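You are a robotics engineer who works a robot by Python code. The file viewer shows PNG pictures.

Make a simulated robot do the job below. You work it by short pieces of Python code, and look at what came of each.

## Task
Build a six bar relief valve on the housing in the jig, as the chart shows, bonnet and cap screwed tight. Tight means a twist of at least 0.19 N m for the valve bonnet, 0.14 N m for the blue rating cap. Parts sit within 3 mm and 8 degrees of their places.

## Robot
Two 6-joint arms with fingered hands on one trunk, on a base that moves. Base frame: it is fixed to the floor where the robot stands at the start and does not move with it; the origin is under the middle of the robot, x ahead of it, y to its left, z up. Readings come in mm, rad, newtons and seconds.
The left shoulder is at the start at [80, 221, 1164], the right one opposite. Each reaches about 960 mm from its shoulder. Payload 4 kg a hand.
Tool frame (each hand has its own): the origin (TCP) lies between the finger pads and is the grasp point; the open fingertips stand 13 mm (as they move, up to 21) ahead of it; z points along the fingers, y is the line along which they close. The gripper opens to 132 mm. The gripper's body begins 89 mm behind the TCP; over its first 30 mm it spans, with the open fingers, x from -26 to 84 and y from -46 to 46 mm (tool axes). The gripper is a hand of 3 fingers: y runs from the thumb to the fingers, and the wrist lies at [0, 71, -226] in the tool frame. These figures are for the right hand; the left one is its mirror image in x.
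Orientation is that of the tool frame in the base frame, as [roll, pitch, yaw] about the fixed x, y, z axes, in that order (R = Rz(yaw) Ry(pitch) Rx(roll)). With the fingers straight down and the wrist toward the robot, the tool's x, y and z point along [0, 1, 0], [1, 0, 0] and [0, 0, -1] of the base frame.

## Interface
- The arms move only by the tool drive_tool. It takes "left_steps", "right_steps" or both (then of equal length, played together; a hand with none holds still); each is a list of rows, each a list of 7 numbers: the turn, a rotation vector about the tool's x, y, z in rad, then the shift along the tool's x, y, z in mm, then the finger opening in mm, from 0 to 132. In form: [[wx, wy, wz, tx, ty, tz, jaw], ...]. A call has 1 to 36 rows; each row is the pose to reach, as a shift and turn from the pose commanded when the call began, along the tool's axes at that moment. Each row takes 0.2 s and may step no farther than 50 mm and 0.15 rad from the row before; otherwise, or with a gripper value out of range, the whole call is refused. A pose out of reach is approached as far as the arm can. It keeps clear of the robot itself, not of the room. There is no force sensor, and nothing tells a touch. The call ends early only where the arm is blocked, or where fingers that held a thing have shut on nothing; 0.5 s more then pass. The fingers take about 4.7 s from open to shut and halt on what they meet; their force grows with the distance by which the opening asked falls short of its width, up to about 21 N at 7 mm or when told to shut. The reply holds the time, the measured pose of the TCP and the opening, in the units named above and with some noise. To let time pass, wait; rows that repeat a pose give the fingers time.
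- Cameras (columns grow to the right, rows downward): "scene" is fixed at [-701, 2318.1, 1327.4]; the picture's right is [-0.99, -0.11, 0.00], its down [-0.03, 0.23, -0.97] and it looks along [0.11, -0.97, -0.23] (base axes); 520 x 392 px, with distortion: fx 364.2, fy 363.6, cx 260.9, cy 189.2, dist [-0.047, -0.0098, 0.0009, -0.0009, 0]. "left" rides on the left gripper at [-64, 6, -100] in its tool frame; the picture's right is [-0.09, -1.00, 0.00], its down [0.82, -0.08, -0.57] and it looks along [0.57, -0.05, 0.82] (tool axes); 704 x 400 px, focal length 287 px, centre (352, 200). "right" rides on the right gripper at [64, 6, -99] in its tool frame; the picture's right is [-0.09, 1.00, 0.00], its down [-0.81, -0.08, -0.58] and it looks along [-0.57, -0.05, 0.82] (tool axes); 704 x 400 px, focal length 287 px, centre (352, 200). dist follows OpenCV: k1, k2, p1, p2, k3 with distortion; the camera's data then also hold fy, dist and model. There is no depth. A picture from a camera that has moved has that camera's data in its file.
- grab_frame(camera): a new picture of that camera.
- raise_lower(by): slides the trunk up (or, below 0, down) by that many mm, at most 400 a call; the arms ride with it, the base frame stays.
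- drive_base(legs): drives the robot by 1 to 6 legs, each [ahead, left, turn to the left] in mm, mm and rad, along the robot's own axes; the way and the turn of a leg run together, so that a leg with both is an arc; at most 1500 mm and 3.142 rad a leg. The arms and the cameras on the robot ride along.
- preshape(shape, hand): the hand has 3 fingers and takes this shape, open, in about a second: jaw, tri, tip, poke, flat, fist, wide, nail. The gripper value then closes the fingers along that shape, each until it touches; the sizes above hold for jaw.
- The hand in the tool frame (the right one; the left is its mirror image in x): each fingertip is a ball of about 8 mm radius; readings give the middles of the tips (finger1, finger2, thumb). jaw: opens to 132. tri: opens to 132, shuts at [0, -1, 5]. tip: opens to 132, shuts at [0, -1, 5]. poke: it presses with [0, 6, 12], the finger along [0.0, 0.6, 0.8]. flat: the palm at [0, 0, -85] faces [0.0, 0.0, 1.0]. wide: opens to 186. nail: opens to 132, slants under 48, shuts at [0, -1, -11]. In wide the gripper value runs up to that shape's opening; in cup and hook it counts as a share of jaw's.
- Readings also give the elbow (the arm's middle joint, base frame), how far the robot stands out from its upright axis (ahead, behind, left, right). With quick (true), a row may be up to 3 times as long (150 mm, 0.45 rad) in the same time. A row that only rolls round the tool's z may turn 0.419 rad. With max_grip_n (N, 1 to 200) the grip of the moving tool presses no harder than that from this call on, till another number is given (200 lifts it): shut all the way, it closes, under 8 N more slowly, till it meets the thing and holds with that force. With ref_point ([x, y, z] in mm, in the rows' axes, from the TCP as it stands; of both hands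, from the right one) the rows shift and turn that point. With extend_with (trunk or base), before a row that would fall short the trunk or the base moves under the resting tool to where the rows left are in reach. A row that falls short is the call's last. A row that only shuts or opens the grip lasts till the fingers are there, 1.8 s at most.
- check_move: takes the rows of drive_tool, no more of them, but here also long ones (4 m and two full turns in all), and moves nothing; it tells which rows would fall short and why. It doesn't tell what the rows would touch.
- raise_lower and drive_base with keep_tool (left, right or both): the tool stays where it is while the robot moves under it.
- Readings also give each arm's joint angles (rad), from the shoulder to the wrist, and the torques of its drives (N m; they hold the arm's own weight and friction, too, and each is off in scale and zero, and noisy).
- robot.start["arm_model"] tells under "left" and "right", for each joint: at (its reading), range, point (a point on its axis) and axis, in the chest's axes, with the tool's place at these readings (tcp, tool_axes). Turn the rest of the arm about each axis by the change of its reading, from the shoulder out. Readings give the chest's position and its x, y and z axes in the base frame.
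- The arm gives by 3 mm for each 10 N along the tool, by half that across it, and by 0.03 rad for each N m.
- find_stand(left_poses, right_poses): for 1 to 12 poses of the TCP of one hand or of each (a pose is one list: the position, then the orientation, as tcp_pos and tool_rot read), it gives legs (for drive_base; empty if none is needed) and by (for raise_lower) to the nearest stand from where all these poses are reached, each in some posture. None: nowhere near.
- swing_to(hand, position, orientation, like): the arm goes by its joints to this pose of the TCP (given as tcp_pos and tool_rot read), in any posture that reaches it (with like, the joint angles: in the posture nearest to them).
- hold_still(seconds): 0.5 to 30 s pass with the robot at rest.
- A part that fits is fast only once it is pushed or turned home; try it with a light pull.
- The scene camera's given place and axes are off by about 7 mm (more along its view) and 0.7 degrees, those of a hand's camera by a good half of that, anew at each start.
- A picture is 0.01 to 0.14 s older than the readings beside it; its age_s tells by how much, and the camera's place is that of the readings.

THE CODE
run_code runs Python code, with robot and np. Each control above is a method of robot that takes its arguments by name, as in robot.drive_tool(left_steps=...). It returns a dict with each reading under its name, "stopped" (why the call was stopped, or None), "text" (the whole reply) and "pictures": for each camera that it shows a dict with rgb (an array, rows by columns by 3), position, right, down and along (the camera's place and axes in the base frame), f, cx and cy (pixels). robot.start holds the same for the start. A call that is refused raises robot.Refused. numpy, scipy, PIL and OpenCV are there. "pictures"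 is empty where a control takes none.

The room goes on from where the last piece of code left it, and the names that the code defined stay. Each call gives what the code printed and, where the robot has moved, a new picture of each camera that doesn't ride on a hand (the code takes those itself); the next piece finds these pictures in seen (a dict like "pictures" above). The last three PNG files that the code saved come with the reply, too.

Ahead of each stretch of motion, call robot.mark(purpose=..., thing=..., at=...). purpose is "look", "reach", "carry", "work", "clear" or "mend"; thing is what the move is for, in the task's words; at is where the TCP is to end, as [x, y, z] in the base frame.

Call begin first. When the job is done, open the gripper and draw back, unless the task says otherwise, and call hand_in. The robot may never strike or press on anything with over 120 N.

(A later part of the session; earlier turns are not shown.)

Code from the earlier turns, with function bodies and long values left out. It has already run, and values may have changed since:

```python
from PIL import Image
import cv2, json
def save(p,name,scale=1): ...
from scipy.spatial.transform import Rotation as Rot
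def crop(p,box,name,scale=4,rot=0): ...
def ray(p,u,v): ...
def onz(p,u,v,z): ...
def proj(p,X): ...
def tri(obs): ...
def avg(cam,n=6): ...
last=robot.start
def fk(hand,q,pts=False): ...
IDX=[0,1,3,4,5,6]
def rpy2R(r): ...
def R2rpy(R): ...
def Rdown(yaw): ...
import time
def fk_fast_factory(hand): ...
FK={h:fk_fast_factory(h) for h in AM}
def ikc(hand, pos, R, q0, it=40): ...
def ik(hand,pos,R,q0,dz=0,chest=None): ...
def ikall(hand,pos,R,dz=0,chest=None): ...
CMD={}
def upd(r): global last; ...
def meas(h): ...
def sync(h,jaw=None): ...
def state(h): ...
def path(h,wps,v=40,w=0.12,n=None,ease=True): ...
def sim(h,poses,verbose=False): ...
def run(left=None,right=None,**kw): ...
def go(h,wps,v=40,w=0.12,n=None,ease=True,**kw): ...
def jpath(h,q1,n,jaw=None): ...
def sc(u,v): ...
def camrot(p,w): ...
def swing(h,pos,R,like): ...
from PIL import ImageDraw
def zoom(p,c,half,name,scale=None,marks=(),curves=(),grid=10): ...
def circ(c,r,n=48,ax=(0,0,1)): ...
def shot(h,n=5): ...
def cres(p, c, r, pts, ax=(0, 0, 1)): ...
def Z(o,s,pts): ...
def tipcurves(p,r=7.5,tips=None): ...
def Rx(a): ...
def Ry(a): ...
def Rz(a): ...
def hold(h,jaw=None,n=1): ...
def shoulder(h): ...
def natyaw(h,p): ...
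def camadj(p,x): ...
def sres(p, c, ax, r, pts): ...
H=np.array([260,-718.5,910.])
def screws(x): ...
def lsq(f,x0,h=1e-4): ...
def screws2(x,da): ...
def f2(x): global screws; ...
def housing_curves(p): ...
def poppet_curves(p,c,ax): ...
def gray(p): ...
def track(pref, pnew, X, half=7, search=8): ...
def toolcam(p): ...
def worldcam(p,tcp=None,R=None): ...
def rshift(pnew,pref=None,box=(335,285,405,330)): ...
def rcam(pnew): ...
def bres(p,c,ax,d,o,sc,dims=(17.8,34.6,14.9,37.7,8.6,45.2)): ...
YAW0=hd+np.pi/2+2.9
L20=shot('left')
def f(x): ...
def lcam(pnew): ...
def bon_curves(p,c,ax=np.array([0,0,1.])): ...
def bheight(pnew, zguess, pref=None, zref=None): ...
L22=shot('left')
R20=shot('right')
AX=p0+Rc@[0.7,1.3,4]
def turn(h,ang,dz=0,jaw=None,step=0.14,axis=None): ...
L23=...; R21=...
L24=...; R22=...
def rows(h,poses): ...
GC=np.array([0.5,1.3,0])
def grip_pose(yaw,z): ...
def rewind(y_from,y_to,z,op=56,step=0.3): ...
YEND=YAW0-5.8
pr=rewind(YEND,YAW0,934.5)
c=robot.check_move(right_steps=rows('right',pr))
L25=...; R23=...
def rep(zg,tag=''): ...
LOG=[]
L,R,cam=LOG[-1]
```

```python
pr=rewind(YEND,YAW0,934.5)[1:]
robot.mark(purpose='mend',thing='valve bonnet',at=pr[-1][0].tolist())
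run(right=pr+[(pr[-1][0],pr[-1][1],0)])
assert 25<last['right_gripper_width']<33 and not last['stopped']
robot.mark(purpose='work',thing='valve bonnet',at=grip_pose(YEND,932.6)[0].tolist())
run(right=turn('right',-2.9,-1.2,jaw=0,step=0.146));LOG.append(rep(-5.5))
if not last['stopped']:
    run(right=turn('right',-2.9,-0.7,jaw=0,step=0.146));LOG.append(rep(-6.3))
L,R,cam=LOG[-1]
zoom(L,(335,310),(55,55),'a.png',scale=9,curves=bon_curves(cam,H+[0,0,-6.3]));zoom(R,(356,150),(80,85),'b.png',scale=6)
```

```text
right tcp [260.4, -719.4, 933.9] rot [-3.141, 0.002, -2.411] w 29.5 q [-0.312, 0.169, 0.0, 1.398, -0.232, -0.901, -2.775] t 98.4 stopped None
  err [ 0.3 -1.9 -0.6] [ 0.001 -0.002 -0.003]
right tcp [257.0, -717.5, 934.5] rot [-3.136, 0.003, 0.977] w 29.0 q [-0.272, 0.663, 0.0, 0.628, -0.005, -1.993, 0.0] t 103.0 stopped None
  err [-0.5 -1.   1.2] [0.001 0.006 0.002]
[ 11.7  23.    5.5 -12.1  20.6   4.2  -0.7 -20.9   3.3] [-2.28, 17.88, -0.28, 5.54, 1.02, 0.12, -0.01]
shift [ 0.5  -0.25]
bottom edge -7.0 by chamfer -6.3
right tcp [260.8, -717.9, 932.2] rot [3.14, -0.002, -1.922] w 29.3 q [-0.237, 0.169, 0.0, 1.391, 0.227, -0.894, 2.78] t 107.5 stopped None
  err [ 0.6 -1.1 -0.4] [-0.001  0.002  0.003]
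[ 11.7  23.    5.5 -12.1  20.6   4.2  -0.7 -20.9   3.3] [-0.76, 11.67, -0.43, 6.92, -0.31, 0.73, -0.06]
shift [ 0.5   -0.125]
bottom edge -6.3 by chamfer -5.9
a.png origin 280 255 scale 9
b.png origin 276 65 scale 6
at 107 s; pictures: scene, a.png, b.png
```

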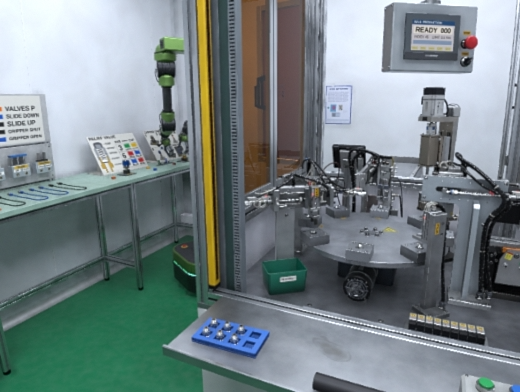

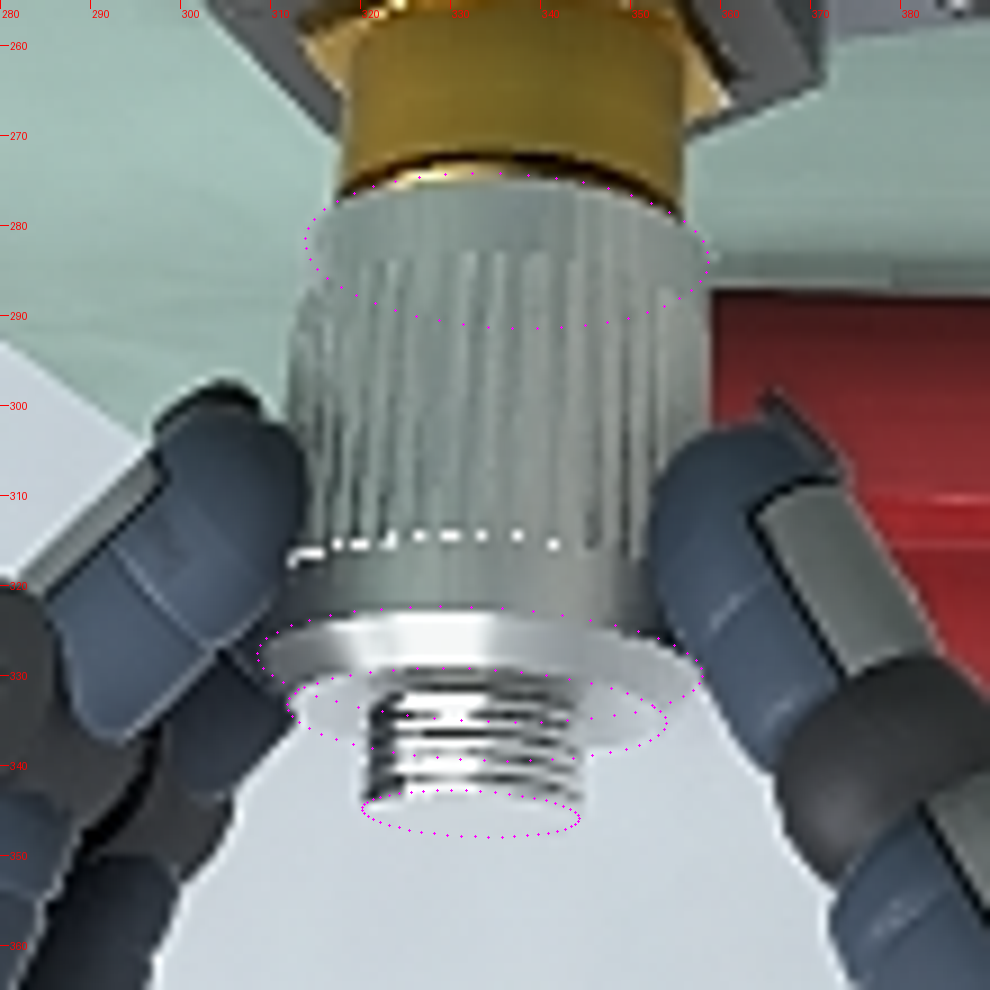

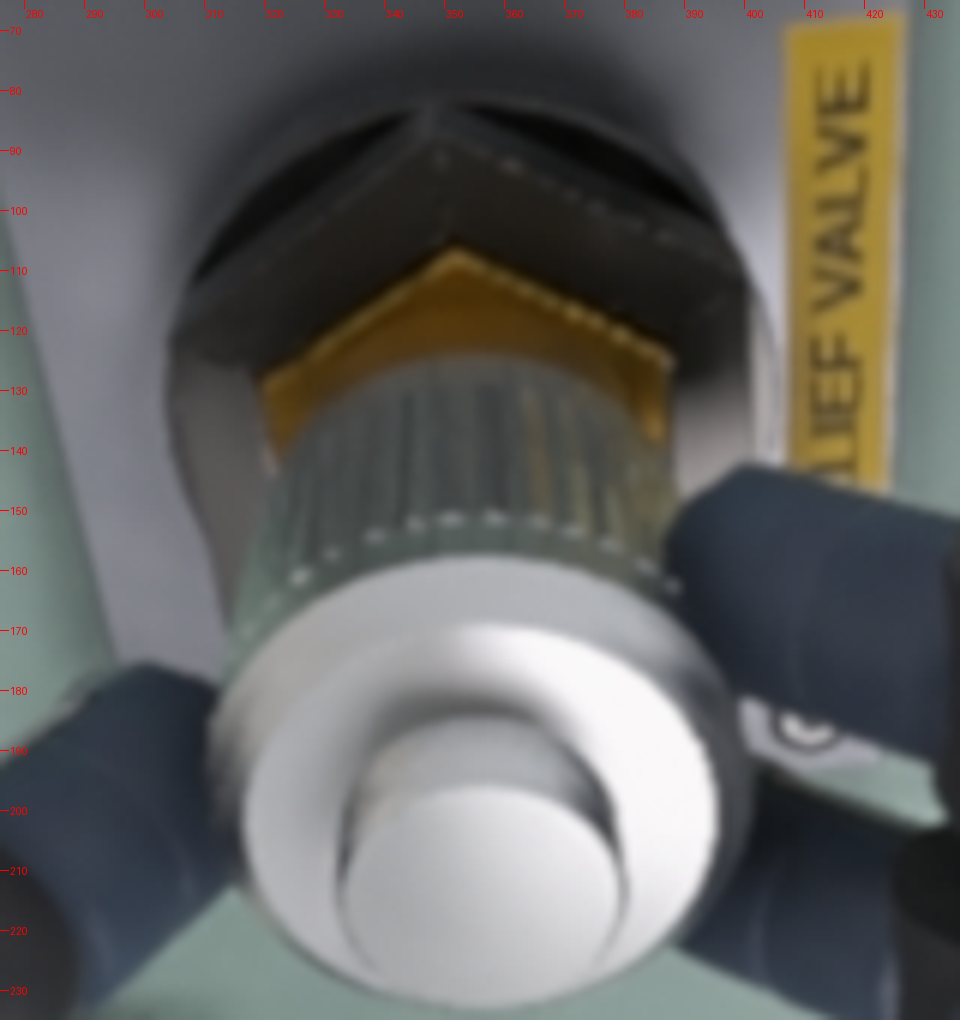

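```python
def unwrap(pn,r=18,lo=-14,hi=48,res=0.07,aw=0.45):
    p=lcam(pn);d=p['position']-H;a0=np.arctan2(d[1],d[0]);aa,zz=np.meshgrid(a0+np.arange(-aw,aw,res*1.6/r),np.arange(hi,lo,-res))
    X=H+np.stack([r*np.cos(aa),r*np.sin(aa),zz],-1);m=proj(p,X.reshape(-1,3)).reshape(*aa.shape,2).astype(np.float32)-.5
    return cv2.remap(np.asarray(p['rgb']),m[...,0],m[...,1],cv2.INTER_CUBIC)
def strips(ps,name,lo=-14,hi=48,**k):
    im=Image.fromarray(np.hstack([unwrap(p,lo=lo,hi=hi,**k) for p in ps]));d=ImageDraw.Draw(im)
    for z in range(lo,hi,2):
        y=(hi-z)/k.get('res',.07);d.text((2,y-5),str(z),fill='red')
        for x in range(0,im.width,im.width//len(ps)): d.line([(x-6,y),(x+6,y)],fill='red')
    im.save(name)
strips([L22,L23,L24,L25,LOG[1][0],LOG[2][0],LOG[3][0]],'a.png')
```

```text
shift [ 0.375 -0.25 ]
shift [ 0.625 -0.5  ]
shift [ 0.875 -0.625]
shift [ 0.125 -0.125]
shift [ 0.25  -0.125]
shift [ 0.5  -0.25]
shift [ 0.5   -0.125]
at 107 s; pictures: a.png
```

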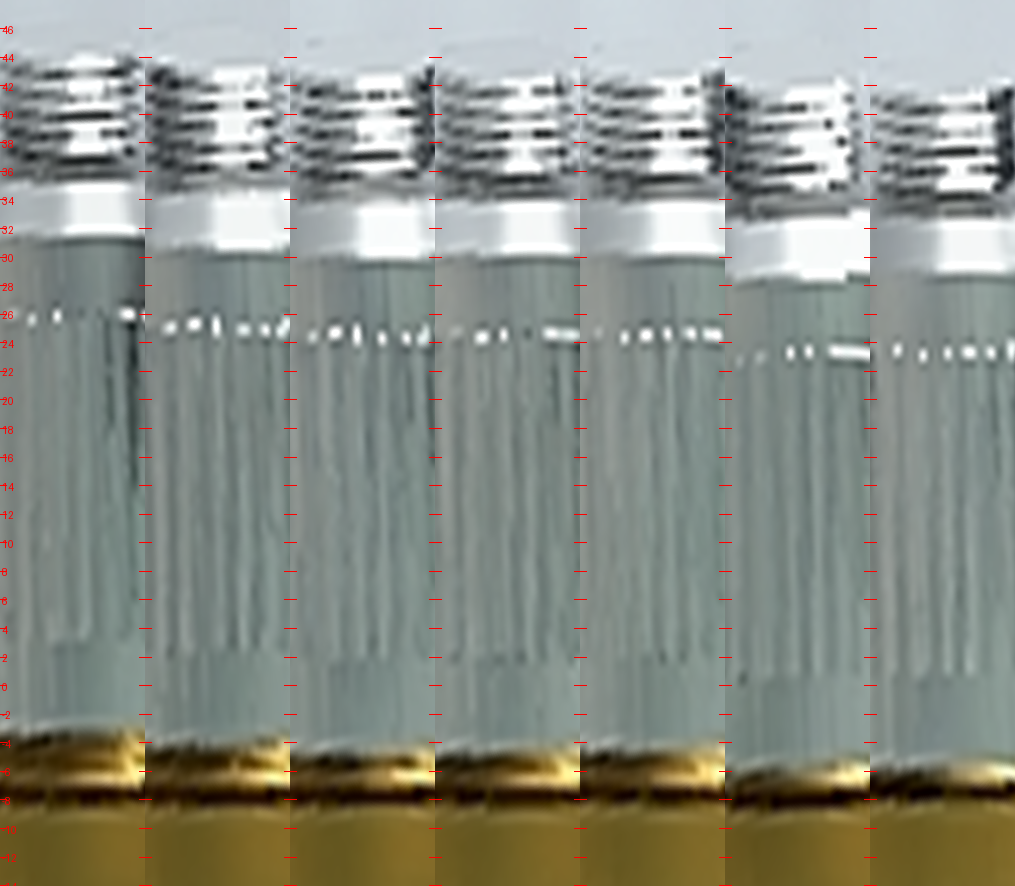

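```python
def wrench(q,dt,sig=np.array([.3,.3,.25,.12,.12,.07])):
    p,Rt,PP,AA=FK['right'](np.array(q));C=np.array(last['chest axes']).T
    J=np.vstack([C@np.cross(AA,p-PP).T/1000,C@AA.T])[:,IDX]
    A=np.vstack([J.T/sig[:,None],np.diag(1/np.array([10,10,10,.15,.15,1.]))]);b=np.r_[np.array(dt)[IDX]/sig,np.zeros(6)]
    w=np.linalg.lstsq(A,b,rcond=None)[0];return w.round(2),np.sqrt(np.diag(np.linalg.inv(A.T@A))).round(2)
qm,qe=[-0.272,0.663,0,0.628,-0.005,-1.993,0],[-0.237,0.169,0,1.391,0.227,-0.894,2.78]
bm,be=np.array([-0.88,18.1,-0.26,5.67,0.27,-0.36,0.15]),np.array([-2.02,12.19,-0.15,7.08,0.26,0.3,0.12])
print('end1',wrench(qe,np.array([-3.31,11.85,-0.3,6.09,1.22,0.62,0.34])-be))
print('mid2',wrench(qm,np.array([-2.28,17.88,-0.28,5.54,1.02,0.12,-0.01])-bm))
print('end2',wrench(qe,np.array([-0.76,11.67,-0.43,6.92,-0.31,0.73,-0.06])-be))
ims=[zoom(p,(355,150),(48,28),None,scale=6) for p in (R20,R21,R22,R23,LOG[2][1],LOG[3][1])]
W,Hh=ims[0].size;im=Image.new('RGB',(2*W,3*Hh))
for i,m in enumerate(ims): im.paste(m,((i//3)*W,(i%3)*Hh))
im.save('a.png')
ims=[zoom(p,(337,272),(40,28),None,scale=8) for p in (L20,L25,LOG[2][0],LOG[3][0])]
W,Hh=ims[0].size;im=Image.new('RGB',(2*W,2*Hh))
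for i,m in enumerate(ims): im.paste(m,((i%2)*W,(i//2)*Hh))
im.save('b.png')
```

```text
end1 (array([ 4.25,  0.82, -4.29,  0.13, -0.11,  0.08]), array([0.77, 0.62, 0.85, 0.13, 0.13, 0.11]))
mid2 (array([ 2.87,  1.7 , -2.27, -0.  ,  0.01, -0.14]), array([0.62, 0.55, 0.69, 0.12, 0.14, 0.1 ]))
end2 (array([-0.35, -2.55, -2.12, -0.1 , -0.1 , -0.12]), array([0.77, 0.62, 0.85, 0.13, 0.13, 0.11]))
at 107 s; pictures: a.png, b.png
```

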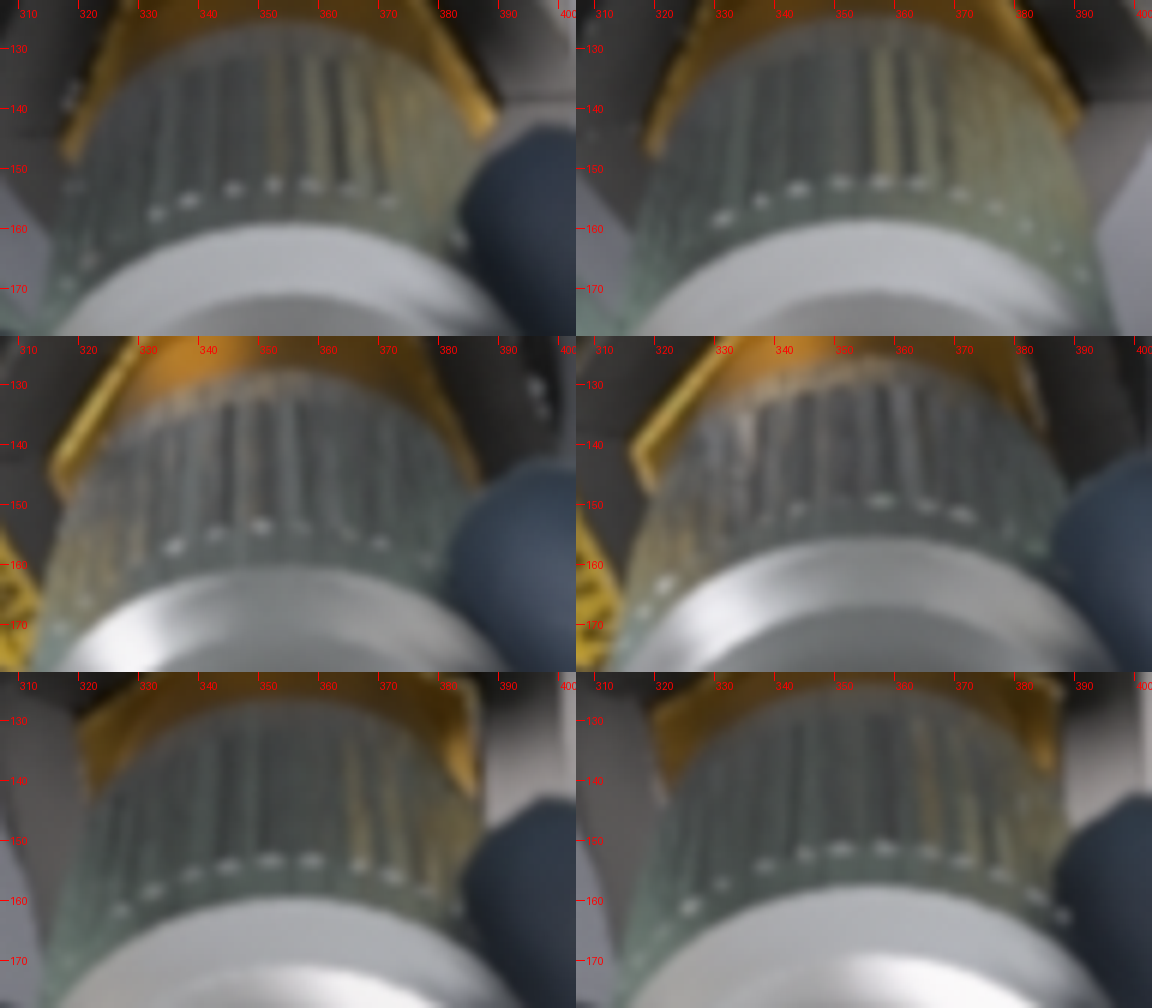

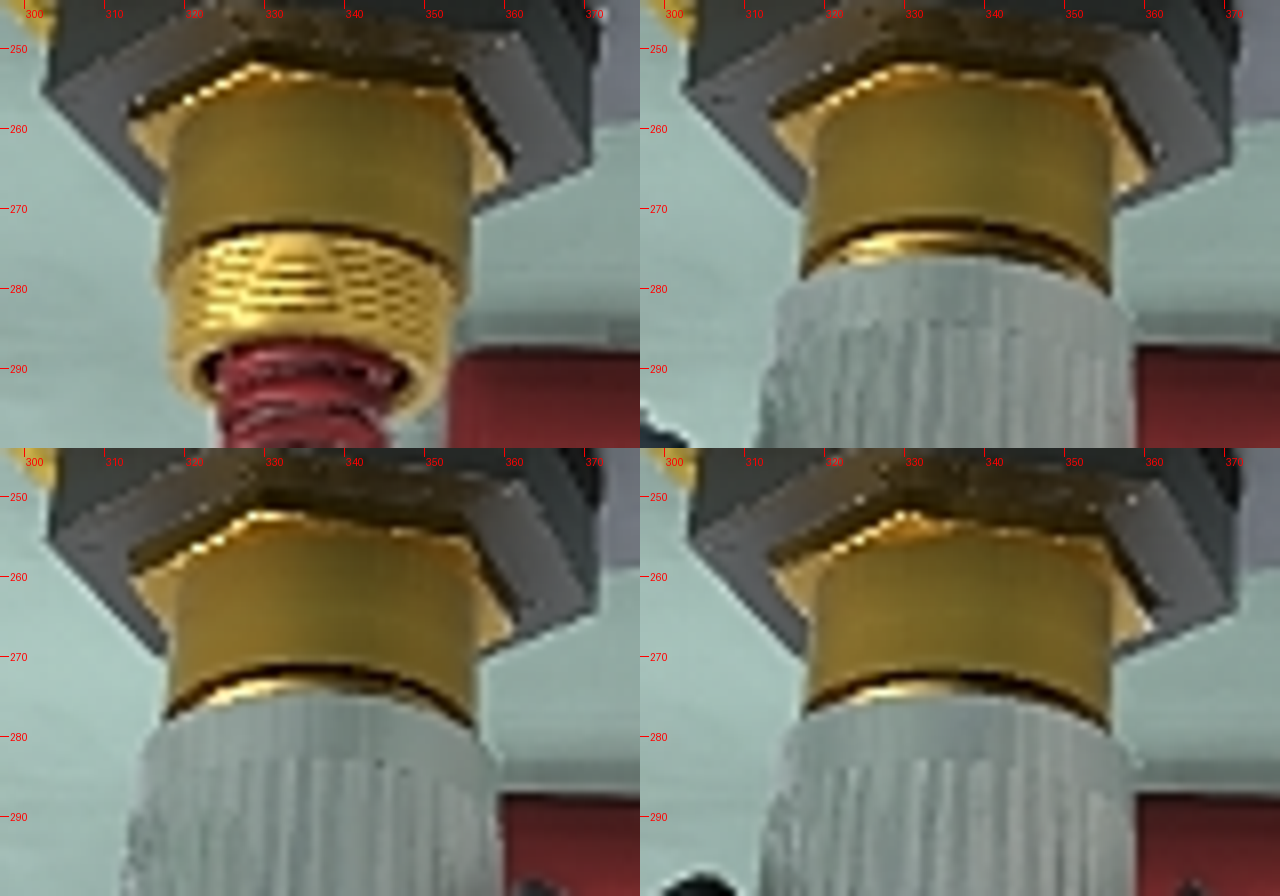

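```python
def panel(items,name_a='a.png',name_b='b.png'):
    ims=[zoom(R,(355,150),(48,28),None,scale=6) for L,R,c in items];il=[zoom(L,(337,272),(40,21),None,scale=8) for L,R,c in items]
    W,Hh=ims[0].size;im=Image.new('RGB',(W+il[0].width,len(items)*Hh))
    for i,(m,n) in enumerate(zip(ims,il)): im.paste(m,(0,i*Hh));im.paste(n,(W,i*Hh))
    im.save(name_a)
def stroke(z,zg,halves=2):
    pr=rewind(YEND,YAW0,z)
    robot.mark(purpose='work',thing='valve bonnet',at=grip_pose(YEND,z-1.8)[0].tolist())
    run(right=pr+[(pr[-1][0],pr[-1][1],0)])
    assert 25<last['right_gripper_width']<33 and not last['stopped']
    out=[rep(zg)]
    run(right=turn('right',-2.9,-1.1,jaw=0,step=0.146));out.append(rep(zg-.7));print('wrench',wrench(qm,np.array(last['right_joint torques'])-bm)[0])
    if not last['stopped'] and halves>1:
        run(right=turn('right',-2.9,-0.7,jaw=0,step=0.146));out.append(rep(zg-1.4));print('wrench',wrench(qe,np.array(last['right_joint torques'])-be)[0])
    return out
ST3=stroke(933.1,-6.1);panel(ST3)
```

```text
right tcp [260.8, -718.4, 932.7] rot [-3.141, 0.002, -2.408] w 29.3 q [-0.312, 0.166, 0.0, 1.396, -0.23, -0.895, -2.779] t 114.6 stopped None
  err [ 0.7 -0.9 -0.4] [ 0.001 -0.002  0.   ]
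[ 11.7  23.    5.5 -12.4  20.2   5.5   0.8 -22.1   2.9] [-1.66, 11.3, -0.16, 7.49, -0.14, 0.35, 0.06]
shift [-0.25  0.  ]
bottom edge -6.2 by chamfer -5.8
right tcp [257.8, -718.3, 932.5] rot [-3.136, 0.001, 0.979] w 29.0 q [-0.272, 0.665, 0.0, 0.621, -0.005, -1.986, -0.002] t 119.1 stopped None
  err [ 0.3 -1.8  0.5] [0.002 0.005 0.004]
[ 11.4  22.5   5.3 -12.1  19.3   3.7   0.8 -22.1   2.9] [-2.95, 17.26, -0.4, 5.45, 1.43, -0.2, -0.18]
shift [ 0.25 -0.25]
bottom edge -7.5 by chamfer -7.8
wrench [ 2.63  3.64 -1.66  0.03 -0.04 -0.15]
right tcp [261.1, -717.3, 931.7] rot [3.14, 0.004, -1.923] w 28.7 q [-0.234, 0.169, 0.0, 1.389, 0.234, -0.894, 2.777] t 123.7 stopped None
  err [ 0.9 -0.5  0.4] [0.004 0.    0.002]
[ 11.3  21.9   3.9 -12.1  19.3   3.7  -0.1 -22.3   3.7] [-1.31, 12.2, -0.2, 7.49, -0.1, 0.74, 0.04]
shift [0.    0.125]
bottom edge -6.5 by chamfer -6.7
wrench [-0.11 -1.49 -0.51 -0.12 -0.1  -0.14]
at 124 s; pictures: scene, a.png
```

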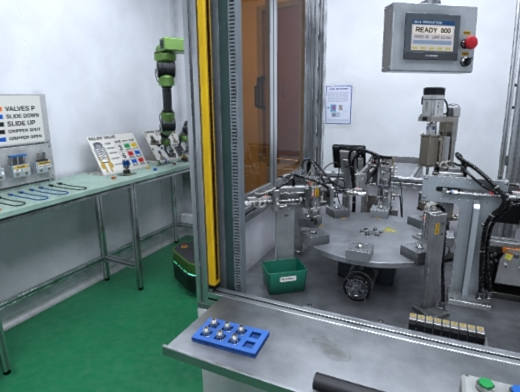

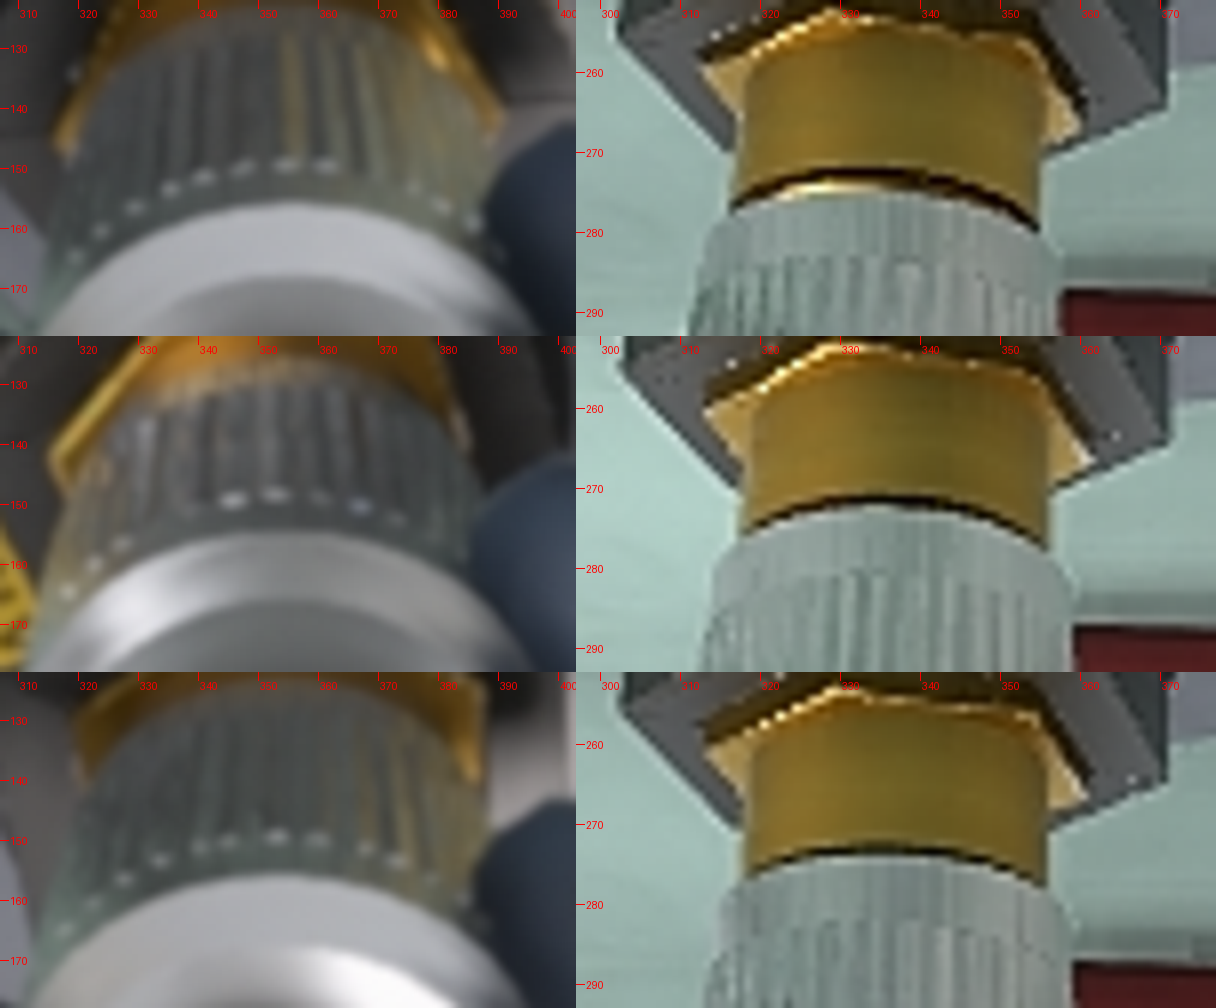

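```python
GC=np.array([1.1,1.3,0]);AX=AX+[-0.3,-0.35,0]
def stroke(z,zg,halves=2):
    pr=rewind(YEND,YAW0,z)
    robot.mark(purpose='work',thing='valve bonnet',at=grip_pose(YEND,z-2.2)[0].tolist())
    run(right=pr+[(pr[-1][0],pr[-1][1],0)])
    assert 25<last['right_gripper_width']<33 and not last['stopped']
    out=[rep(zg)]
    run(right=turn('right',-2.9,-1.3,jaw=0,step=0.146));out.append(rep(zg-.7));print('wrench',wrench(qm,np.array(last['right_joint torques'])-bm)[0])
    if not last['stopped'] and halves>1:
        run(right=turn('right',-2.9,-0.9,jaw=0,step=0.146));out.append(rep(zg-1.4));print('wrench',wrench(qe,np.array(last['right_joint torques'])-be)[0])
    return out
ST4=stroke(931.8,-7.4,1);panel(ST4)
```

```text
right tcp [260.2, -718.8, 931.2] rot [-3.14, 0.0, -2.405] w 27.4 q [-0.311, 0.169, 0.0, 1.389, -0.232, -0.888, -2.779] t 130.8 stopped None
  err [-0.  -1.4 -0.6] [-0.001 -0.001  0.003]
[ 12.   22.9   5.8 -11.7  20.3   5.5  -0.1 -22.3   3.7] [-1.52, 11.87, -0.29, 7.27, -0.07, 0.27, 0.06]
shift [-0.125  0.   ]
bottom edge -7.1 by chamfer -7.2
right tcp [256.1, -719.3, 931.5] rot [-3.14, 0.002, 0.973] w 28.7 q [-0.271, 0.668, 0.0, 0.609, -0.003, -1.976, 0.002] t 135.5 stopped None
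  err [-0.8 -1.9  1. ] [-0.001  0.002 -0.002]
[ 12.   22.9   5.8 -11.   20.3   4.8  -0.5 -21.5   2.9] [-2.75, 18.41, -0.39, 5.96, 0.97, 0.0, -0.05]
shift [ 0.375 -0.125]
bottom edge -8.3 by chamfer -8.6
wrench [ 3.    2.15 -0.91 -0.09  0.05 -0.04]
at 136 s; pictures: scene, a.png
```

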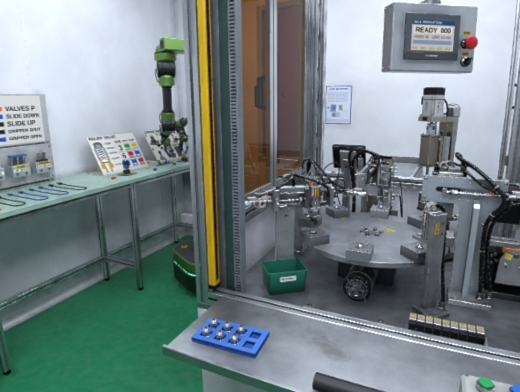

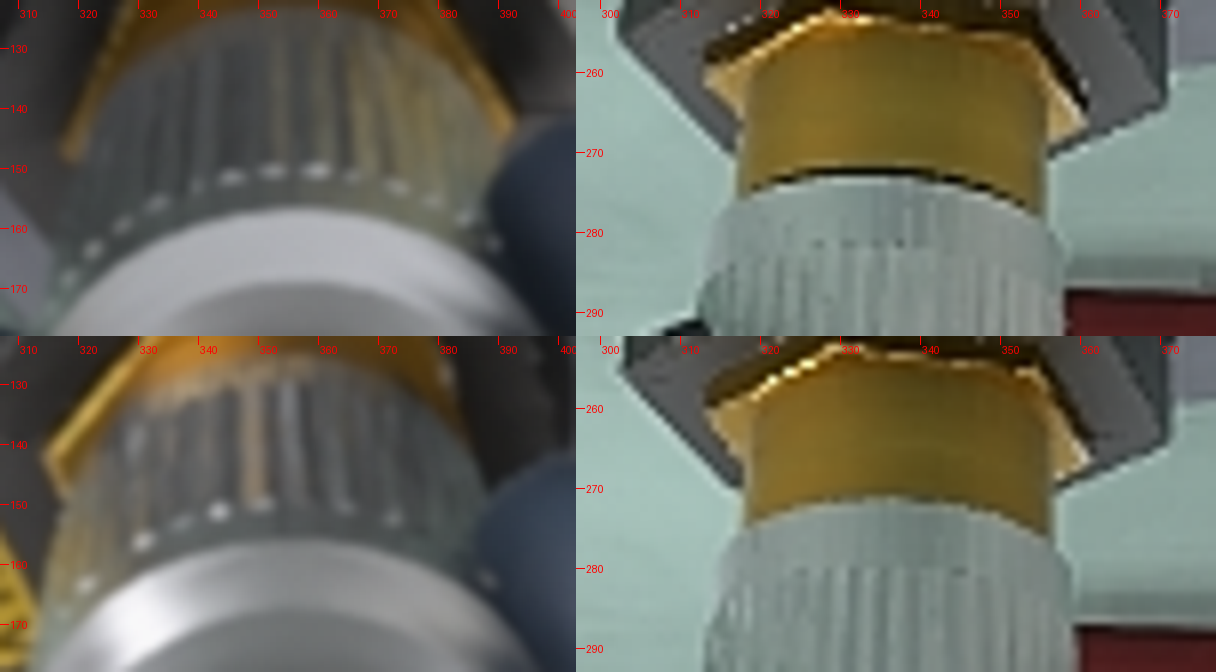

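```python
run(right=turn('right',-2.9,-0.9,jaw=0,step=0.146));ST4.append(rep(-8.8));print('wrench',wrench(qe,np.array(last['right_joint torques'])-be)[0]);panel(ST4)
```

```text
right tcp [259.6, -716.4, 929.3] rot [3.141, -0.004, -1.925] w 28.8 q [-0.239, 0.168, 0.0, 1.388, 0.223, -0.885, 2.784] t 140.1 stopped None
  err [-0.6  0.2 -0.3] [-0.004  0.002  0.   ]
[ 12.   22.9   5.8 -11.   20.3   4.8   0.6 -22.4   3.5] [-1.37, 12.02, -0.3, 7.86, 0.06, 0.64, 0.07]
shift [ 0.    -0.125]
bottom edge -8.6 by chamfer -8.5
wrench [-0.97 -0.62  0.79 -0.12 -0.17 -0.11]
at 140 s; pictures: scene, a.png
```

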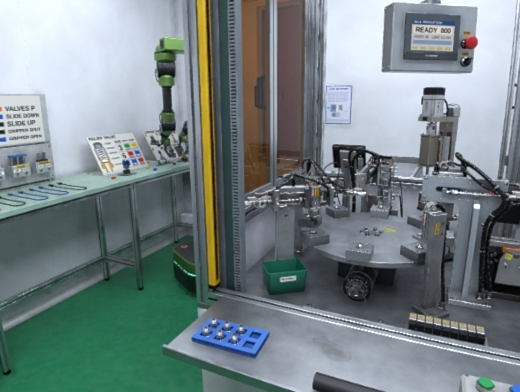

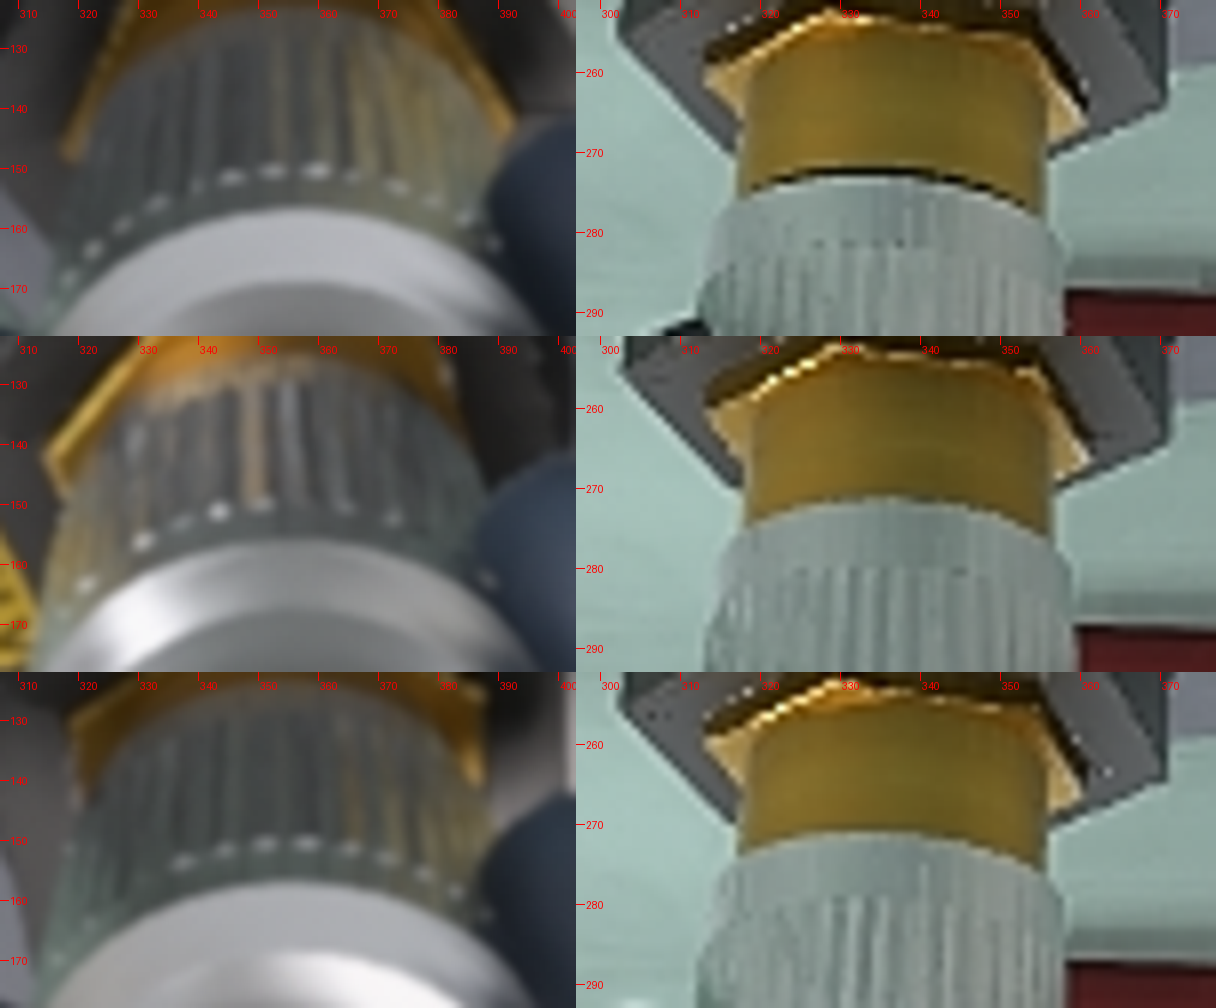

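```python
ST5=stroke(930.4,-8.8,1);panel(ST5)
```

```text
right tcp [261.2, -718.0, 929.4] rot [3.141, 0.0, -2.404] w 29.4 q [-0.311, 0.171, 0.0, 1.382, -0.23, -0.885, -2.779] t 147.0 stopped None
  err [ 1.  -0.6 -1. ] [0.    0.    0.004]
[ 12.   22.9   5.8 -11.   20.3   4.8   0.3 -22.3   2.8] [-0.96, 13.16, -0.57, 7.77, -0.4, 0.6, 0.03]
shift [-0.125  0.   ]
bottom edge -8.7 by chamfer -8.6
right tcp [260.1, -712.6, 929.5] rot [-3.137, 0.002, 0.989] w 26.5 q [-0.279, 0.674, 0.0, 0.595, -0.003, -1.967, -0.005] t 151.6 stopped None
  err [3.2 4.8 0.4] [0.001 0.005 0.014]
[ 12.3  12.7   2.9 -12.9  23.5   5.6  -0.5 -21.2   3.1] [7.48, 17.81, -0.4, 6.09, -3.95, -0.23, 1.49]
shift [-0.125  1.   ]
bottom edge -7.9 by chamfer -8.0
wrench [ -9.42 -14.42  -0.43  -0.06  -0.02   0.33]
at 152 s; pictures: scene, a.png
```

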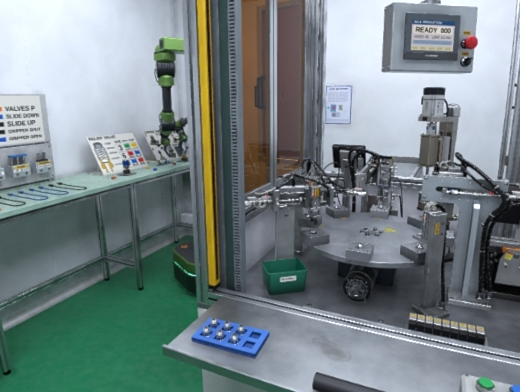

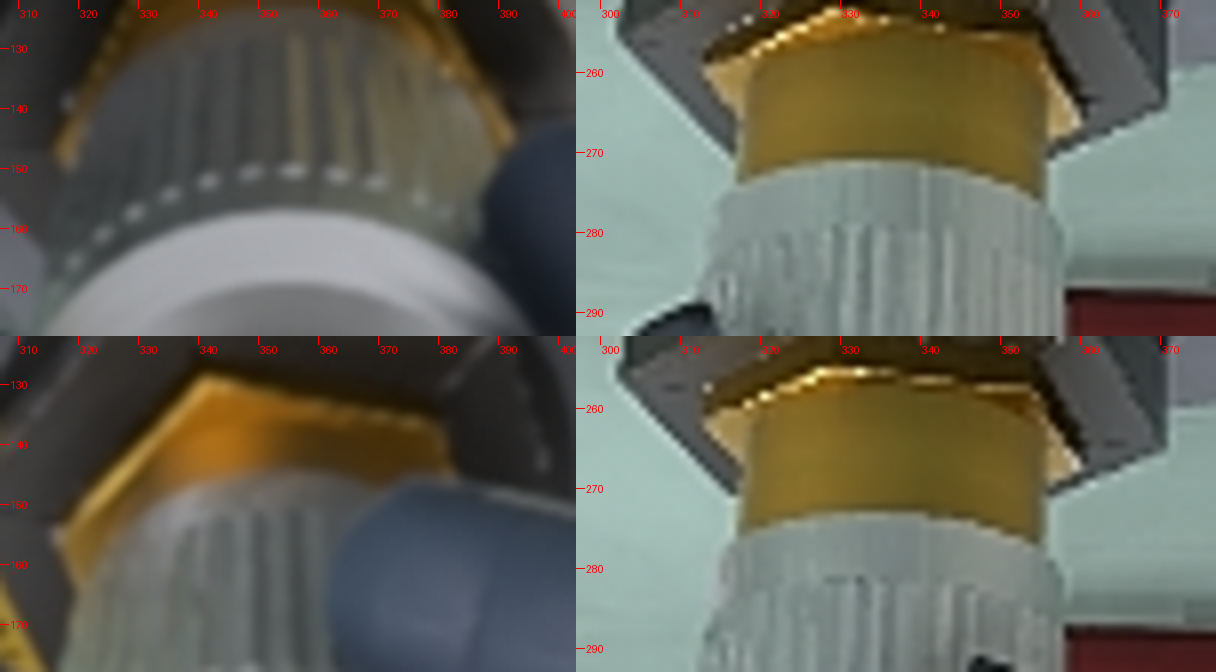

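```python
zoom(ST5[1][1],(352,180),(85,85),'b.png',scale=6)
robot.mark(purpose='work',thing='valve bonnet',at=CMD['right'][0].tolist())
run(right=hold('right',46)+hold('right',0));T0=np.array(last['right_joint torques']);C0=rep(-9.2)
run(right=turn('right',-0.22,-0.2,jaw=0,step=0.08));T1=np.array(last['right_joint torques']);C1=rep(-9.2)
print(wrench(qm,T0-bm),wrench(last['right_joint angles'],T1-bm),wrench(last['right_joint angles'],T1-T0),sep='\n')
panel([ST5[1],C0,C1])
```

```text
b.png origin 267 95 scale 6
right tcp [257.2, -718.6, 928.7] rot [3.142, 0.004, 0.978] w 29.7 q [-0.272, 0.665, 0.0, 0.611, -0.005, -1.97, 0.0] t 155.2 stopped None
  err [ 0.3 -1.2 -0.4] [-0.003  0.003  0.003]
[ 11.9  20.2   4.9 -12.   20.6   4.9  -0.6 -23.6   3.2] [-1.71, 17.36, -0.42, 6.01, 0.13, -0.92, 0.13]
shift [-0.25   0.125]
bottom edge -9.0 by chamfer -9.3
right tcp [259.1, -716.5, 928.9] rot [3.14, 0.003, 0.769] w 28.9 q [-0.248, 0.653, 0.0, 0.634, 0.126, -1.969, 0.194] t 156.3 stopped None
  err [2.2 0.5 0. ] [-0.003  0.001  0.014]
[ 12.8  18.8   3.8 -12.   21.6   5.4   0.3 -22.2   2.8] [1.65, 16.41, -0.39, 5.78, -0.63, -1.3, 0.72]
shift [-0.5    0.625]
bottom edge -9.2 by chamfer -9.3
(array([-1.33,  1.77,  1.83, -0.2 ,  0.06,  0.15]), array([0.62, 0.55, 0.69, 0.12, 0.14, 0.1 ]))
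(array([-5.69, -1.43,  2.39, -0.01, -0.11, -0.21]), array([0.62, 0.55, 0.7 , 0.12, 0.13, 0.1 ]))
(array([-4.38, -3.14,  0.59,  0.18, -0.17, -0.39]), array([0.62, 0.55, 0.7 , 0.12, 0.13, 0.1 ]))
at 156 s; pictures: scene, b.png, a.png
```

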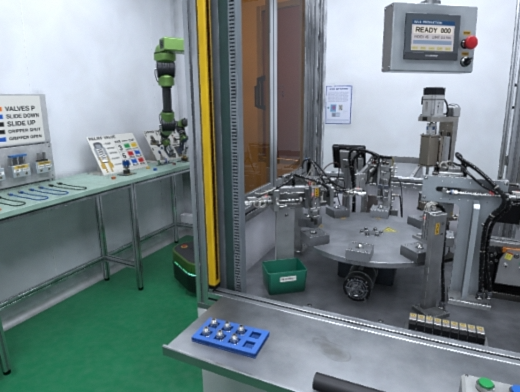

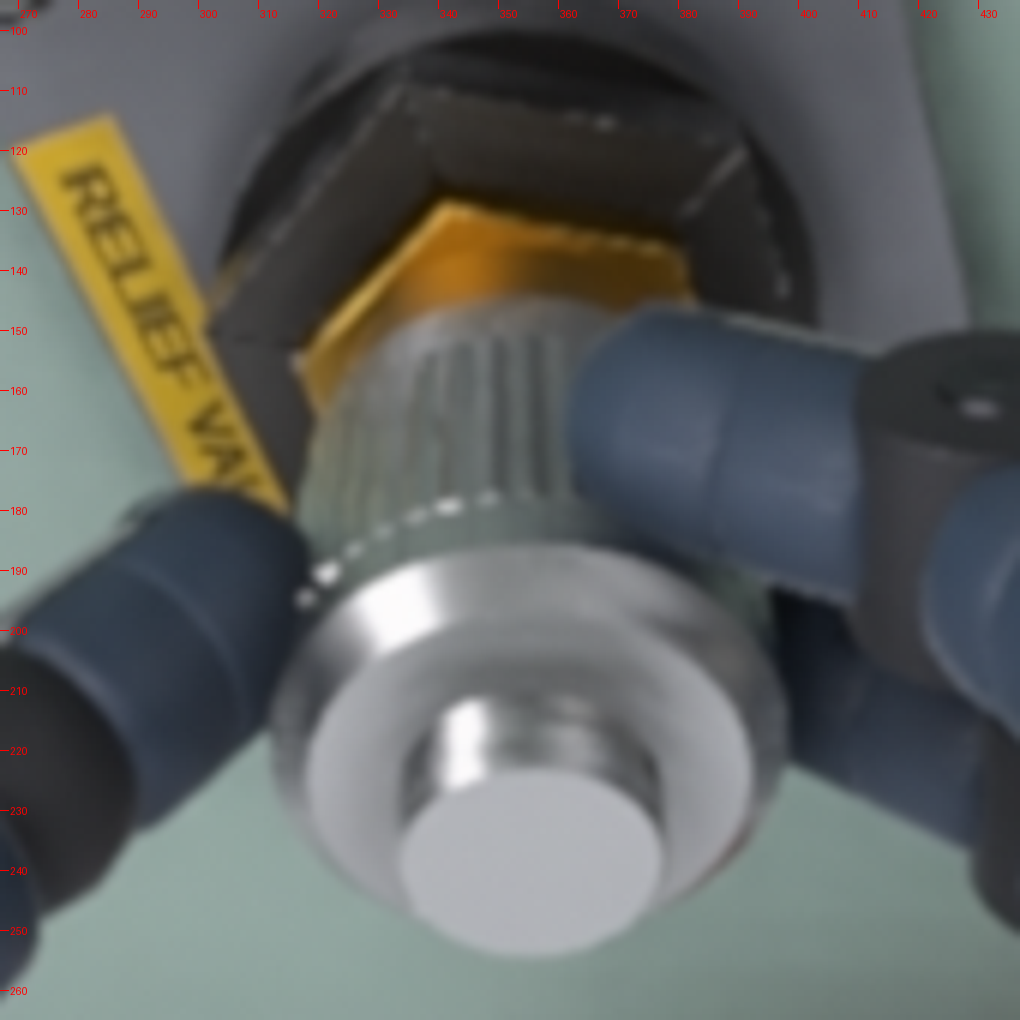

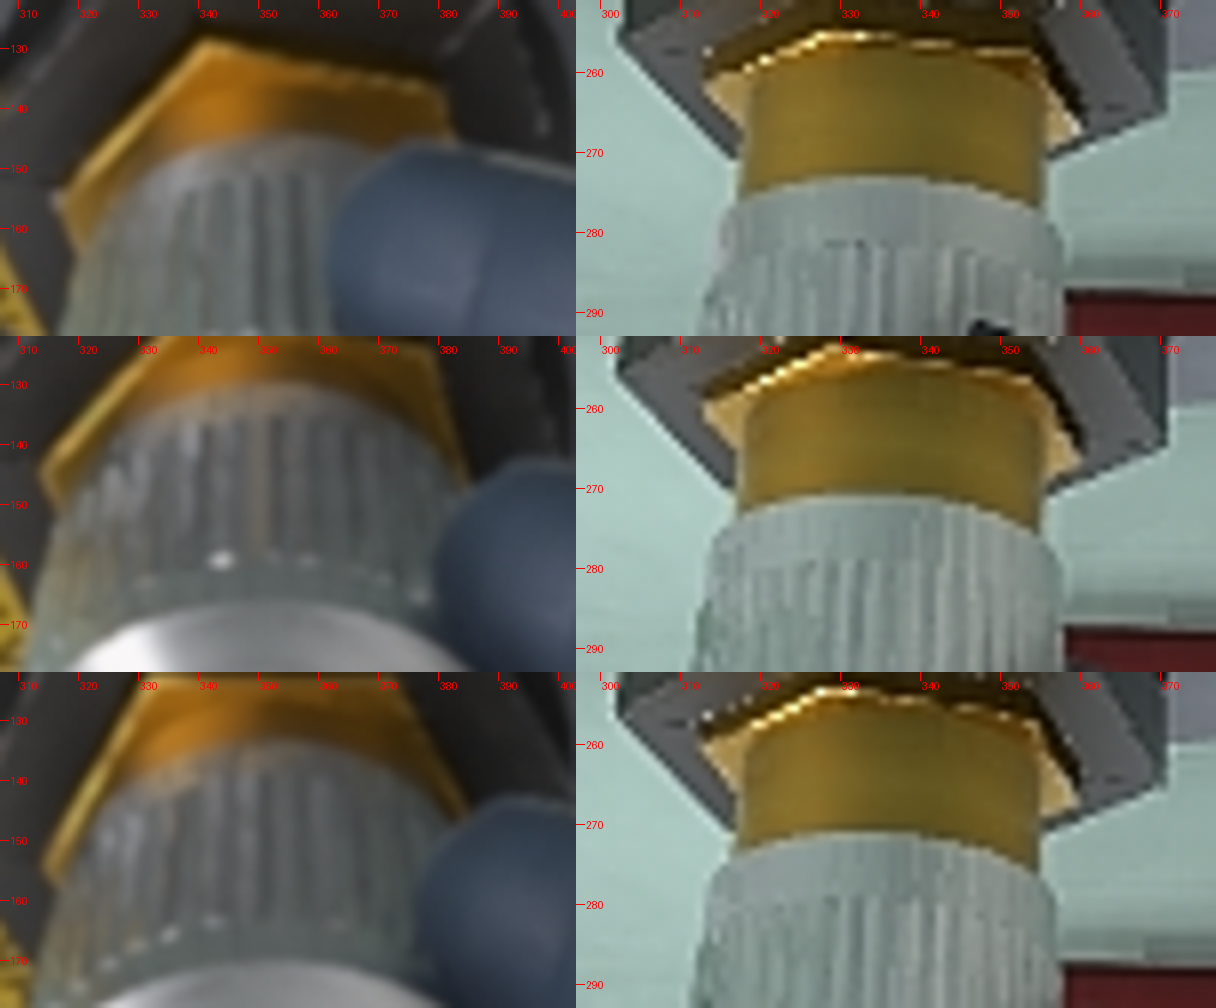

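```python
S3=avg('scene',8);crop(S3,(75,120,195,200),'a.png',9)
Rcap=Rdown(-1.9)@Rx(-0.04)
print([q.round(2) for q in ikall('left',[347,-277,866],Rcap)])
p0,Rc,_=CMD['right'];y0=R2rpy(Rc)[2];print(y0)
RobsR=Rdown(-2.62)@Ry(-0.3);pobsR=np.array([143,-786,920.])
pr=[(p0,Rc,54)]+[(p0,Rdown(y0+0.3*k),56) for k in range(1,6)]
sv=CMD['right'];CMD['right']=list(pr[-1]);pr+=path('right',[(p0+[0,0,40],Rdown(2.7),52),([205,-745,965],Rdown(3.2)@Ry(-0.12),46),(pobsR,RobsR,44)],v=30,w=0.135,ease=False);CMD['right']=sv
pl=hold('left')+path('left',[([345,-560,945],Rdown(-2.28)@Ry(0.22),38),([340,-400,950],Rdown(-2.15)@Ry(0.08),42),([345,-280,915],Rcap,44)],n=len(pr)-1)
print(len(pr),sim('right',pr),sim('left',pl))
print(robot.check_move(right_steps=rows('right',pr),left_steps=rows('left',pl))['text'])
print(robot.check_move(left_steps=rows('left',pl+[(np.array([345,-280,866.]),Rcap,44)]))['text'])
```

```text
[array([ 0.1 , -0.54,  0.  ,  1.84, -0.4 , -0.73, -2.48]), array([ 0.09, -0.54,  0.  ,  1.84,  2.74,  0.73,  0.67])]
0.7548803774201036
17 (np.float64(27.0), array([ 0.13,  0.03,  0.  ,  1.5 ,  0.27, -0.81, -3.  ])) (np.float64(0.2), array([ 0.07, -0.58,  0.  ,  2.01, -0.37, -0.86, -2.52]))
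right hand would fall short: row 17 (row 17: joint 6 at its end (1 is at the shoulder); short by 6.0 mm and 0.035 rad; another posture of the arm reaches the last pose; with extend_with the robot looks for a place from which the rows are in reach)
left fingertips at the last pose, as now bent (base frame): [[324.0, -259.0, 910.0], [317.0, -282.0, 910.0], [371.0, -288.0, 909.0]]
right fingertips at the last pose, as now bent (base frame): [[125.0, -776.0, 912.0], [144.0, -762.0, 919.0], [156.0, -807.0, 917.0]]
every row is in reach
left fingertips at the last pose, as now bent (base frame): [[325.0, -259.0, 861.0], [317.0, -282.0, 861.0], [371.0, -288.0, 860.0]]
at 156 s; pictures: scene, a.png
```

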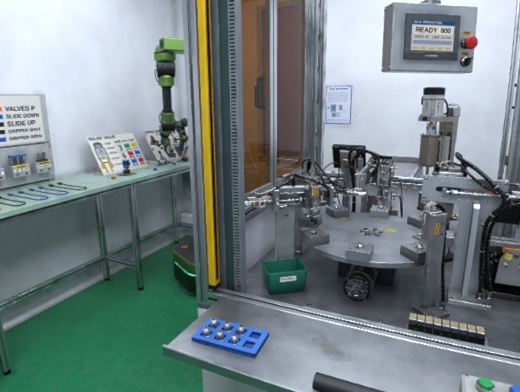

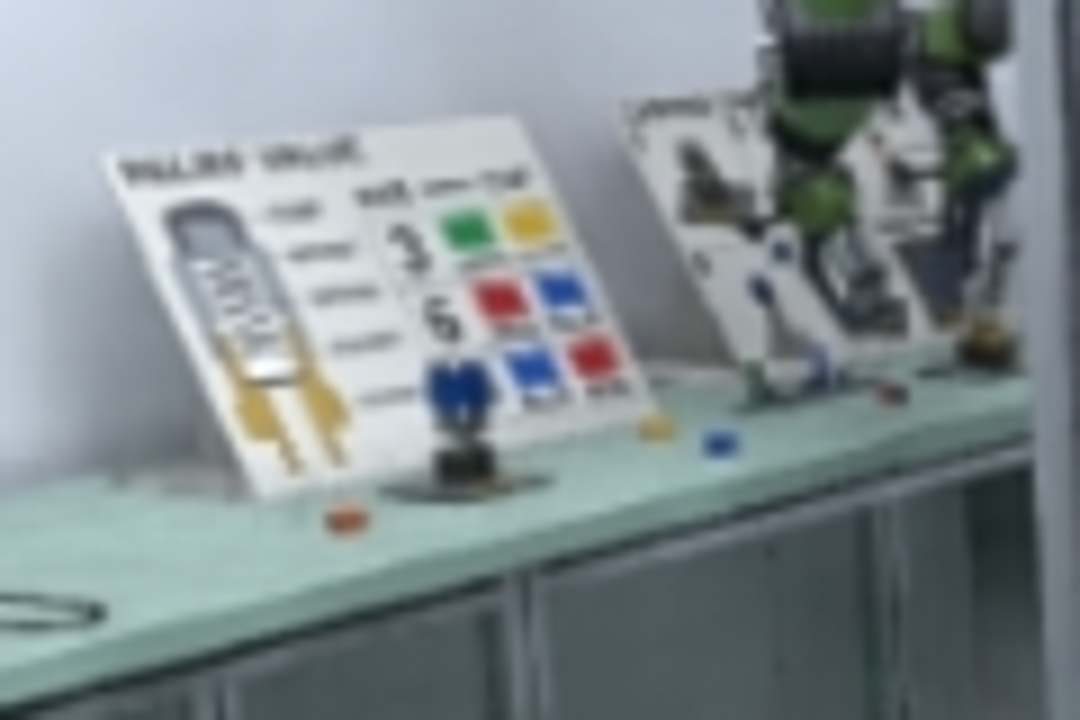

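```python
RobsR=Rdown(-2.78)@Ry(-0.3);pobsR=np.array([134,-766,920.])
pr=[(p0,Rc,54)]+[(p0,Rdown(y0+0.3*k),56) for k in range(1,6)]
sv=CMD['right'];CMD['right']=list(pr[-1]);pr+=path('right',[(p0+[0,0,40],Rdown(2.65),52),([205,-738,965],Rdown(3.1)@Ry(-0.12),46),(pobsR,RobsR,44)],v=30,w=0.13,ease=False);CMD['right']=sv
pl=hold('left')+path('left',[([345,-560,945],Rdown(-2.28)@Ry(0.22),38),([340,-400,950],Rdown(-2.15)@Ry(0.08),42),([345,-280,912],Rcap,44)],n=len(pr)-1)
print(len(pr),sim('right',pr),sim('left',pl))
c=robot.check_move(right_steps=rows('right',pr),left_steps=rows('left',pl));print(c['text'])
if 'every row is in reach' in c['text']:
    robot.mark(purpose='reach',thing='blue rating cap',at=[346,-278,866])
    run(left=pl,right=pr);time.sleep(0.5)
    L26=shot('left');R24=shot('right');save(L26,'a.png',2);save(R24,'b.png',2);zoom(L26,(348,140),(45,45),'c.png')
```

```text
17 (np.float64(0.2), array([ 0.08, -0.05,  0.  ,  1.59,  0.08, -0.78, -2.81])) (np.float64(0.2), array([ 0.07, -0.58,  0.  ,  2.  , -0.37, -0.85, -2.51]))
every row is in reach
left fingertips at the last pose, as now bent (base frame): [[324.0, -259.0, 907.0], [317.0, -282.0, 907.0], [371.0, -288.0, 906.0]]
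right fingertips at the last pose, as now bent (base frame): [[118.0, -753.0, 912.0], [139.0, -742.0, 919.0], [143.0, -788.0, 917.0]]
left tcp [345.2, -278.4, 912.3] rot [3.106, 0.001, -1.902] w 43.2 q [0.079, -0.578, 0.0, 2.002, -0.37, -0.85, -2.522] t 161.7 stopped None
  err [0.2 1.6 0.3] [-0.    -0.004 -0.002]
right tcp [133.1, -766.5, 922.6] rot [-3.137, 0.301, -2.778] w 44.1 q [0.08, -0.054, 0.0, 1.59, 0.075, -0.787, -2.805] t 161.7 stopped None
  err [-0.9 -0.5  2.6] [-0.004 -0.002  0.001]
c.png origin 303 95 scale 11
at 162 s; pictures: scene, a.png, b.png, c.png
```

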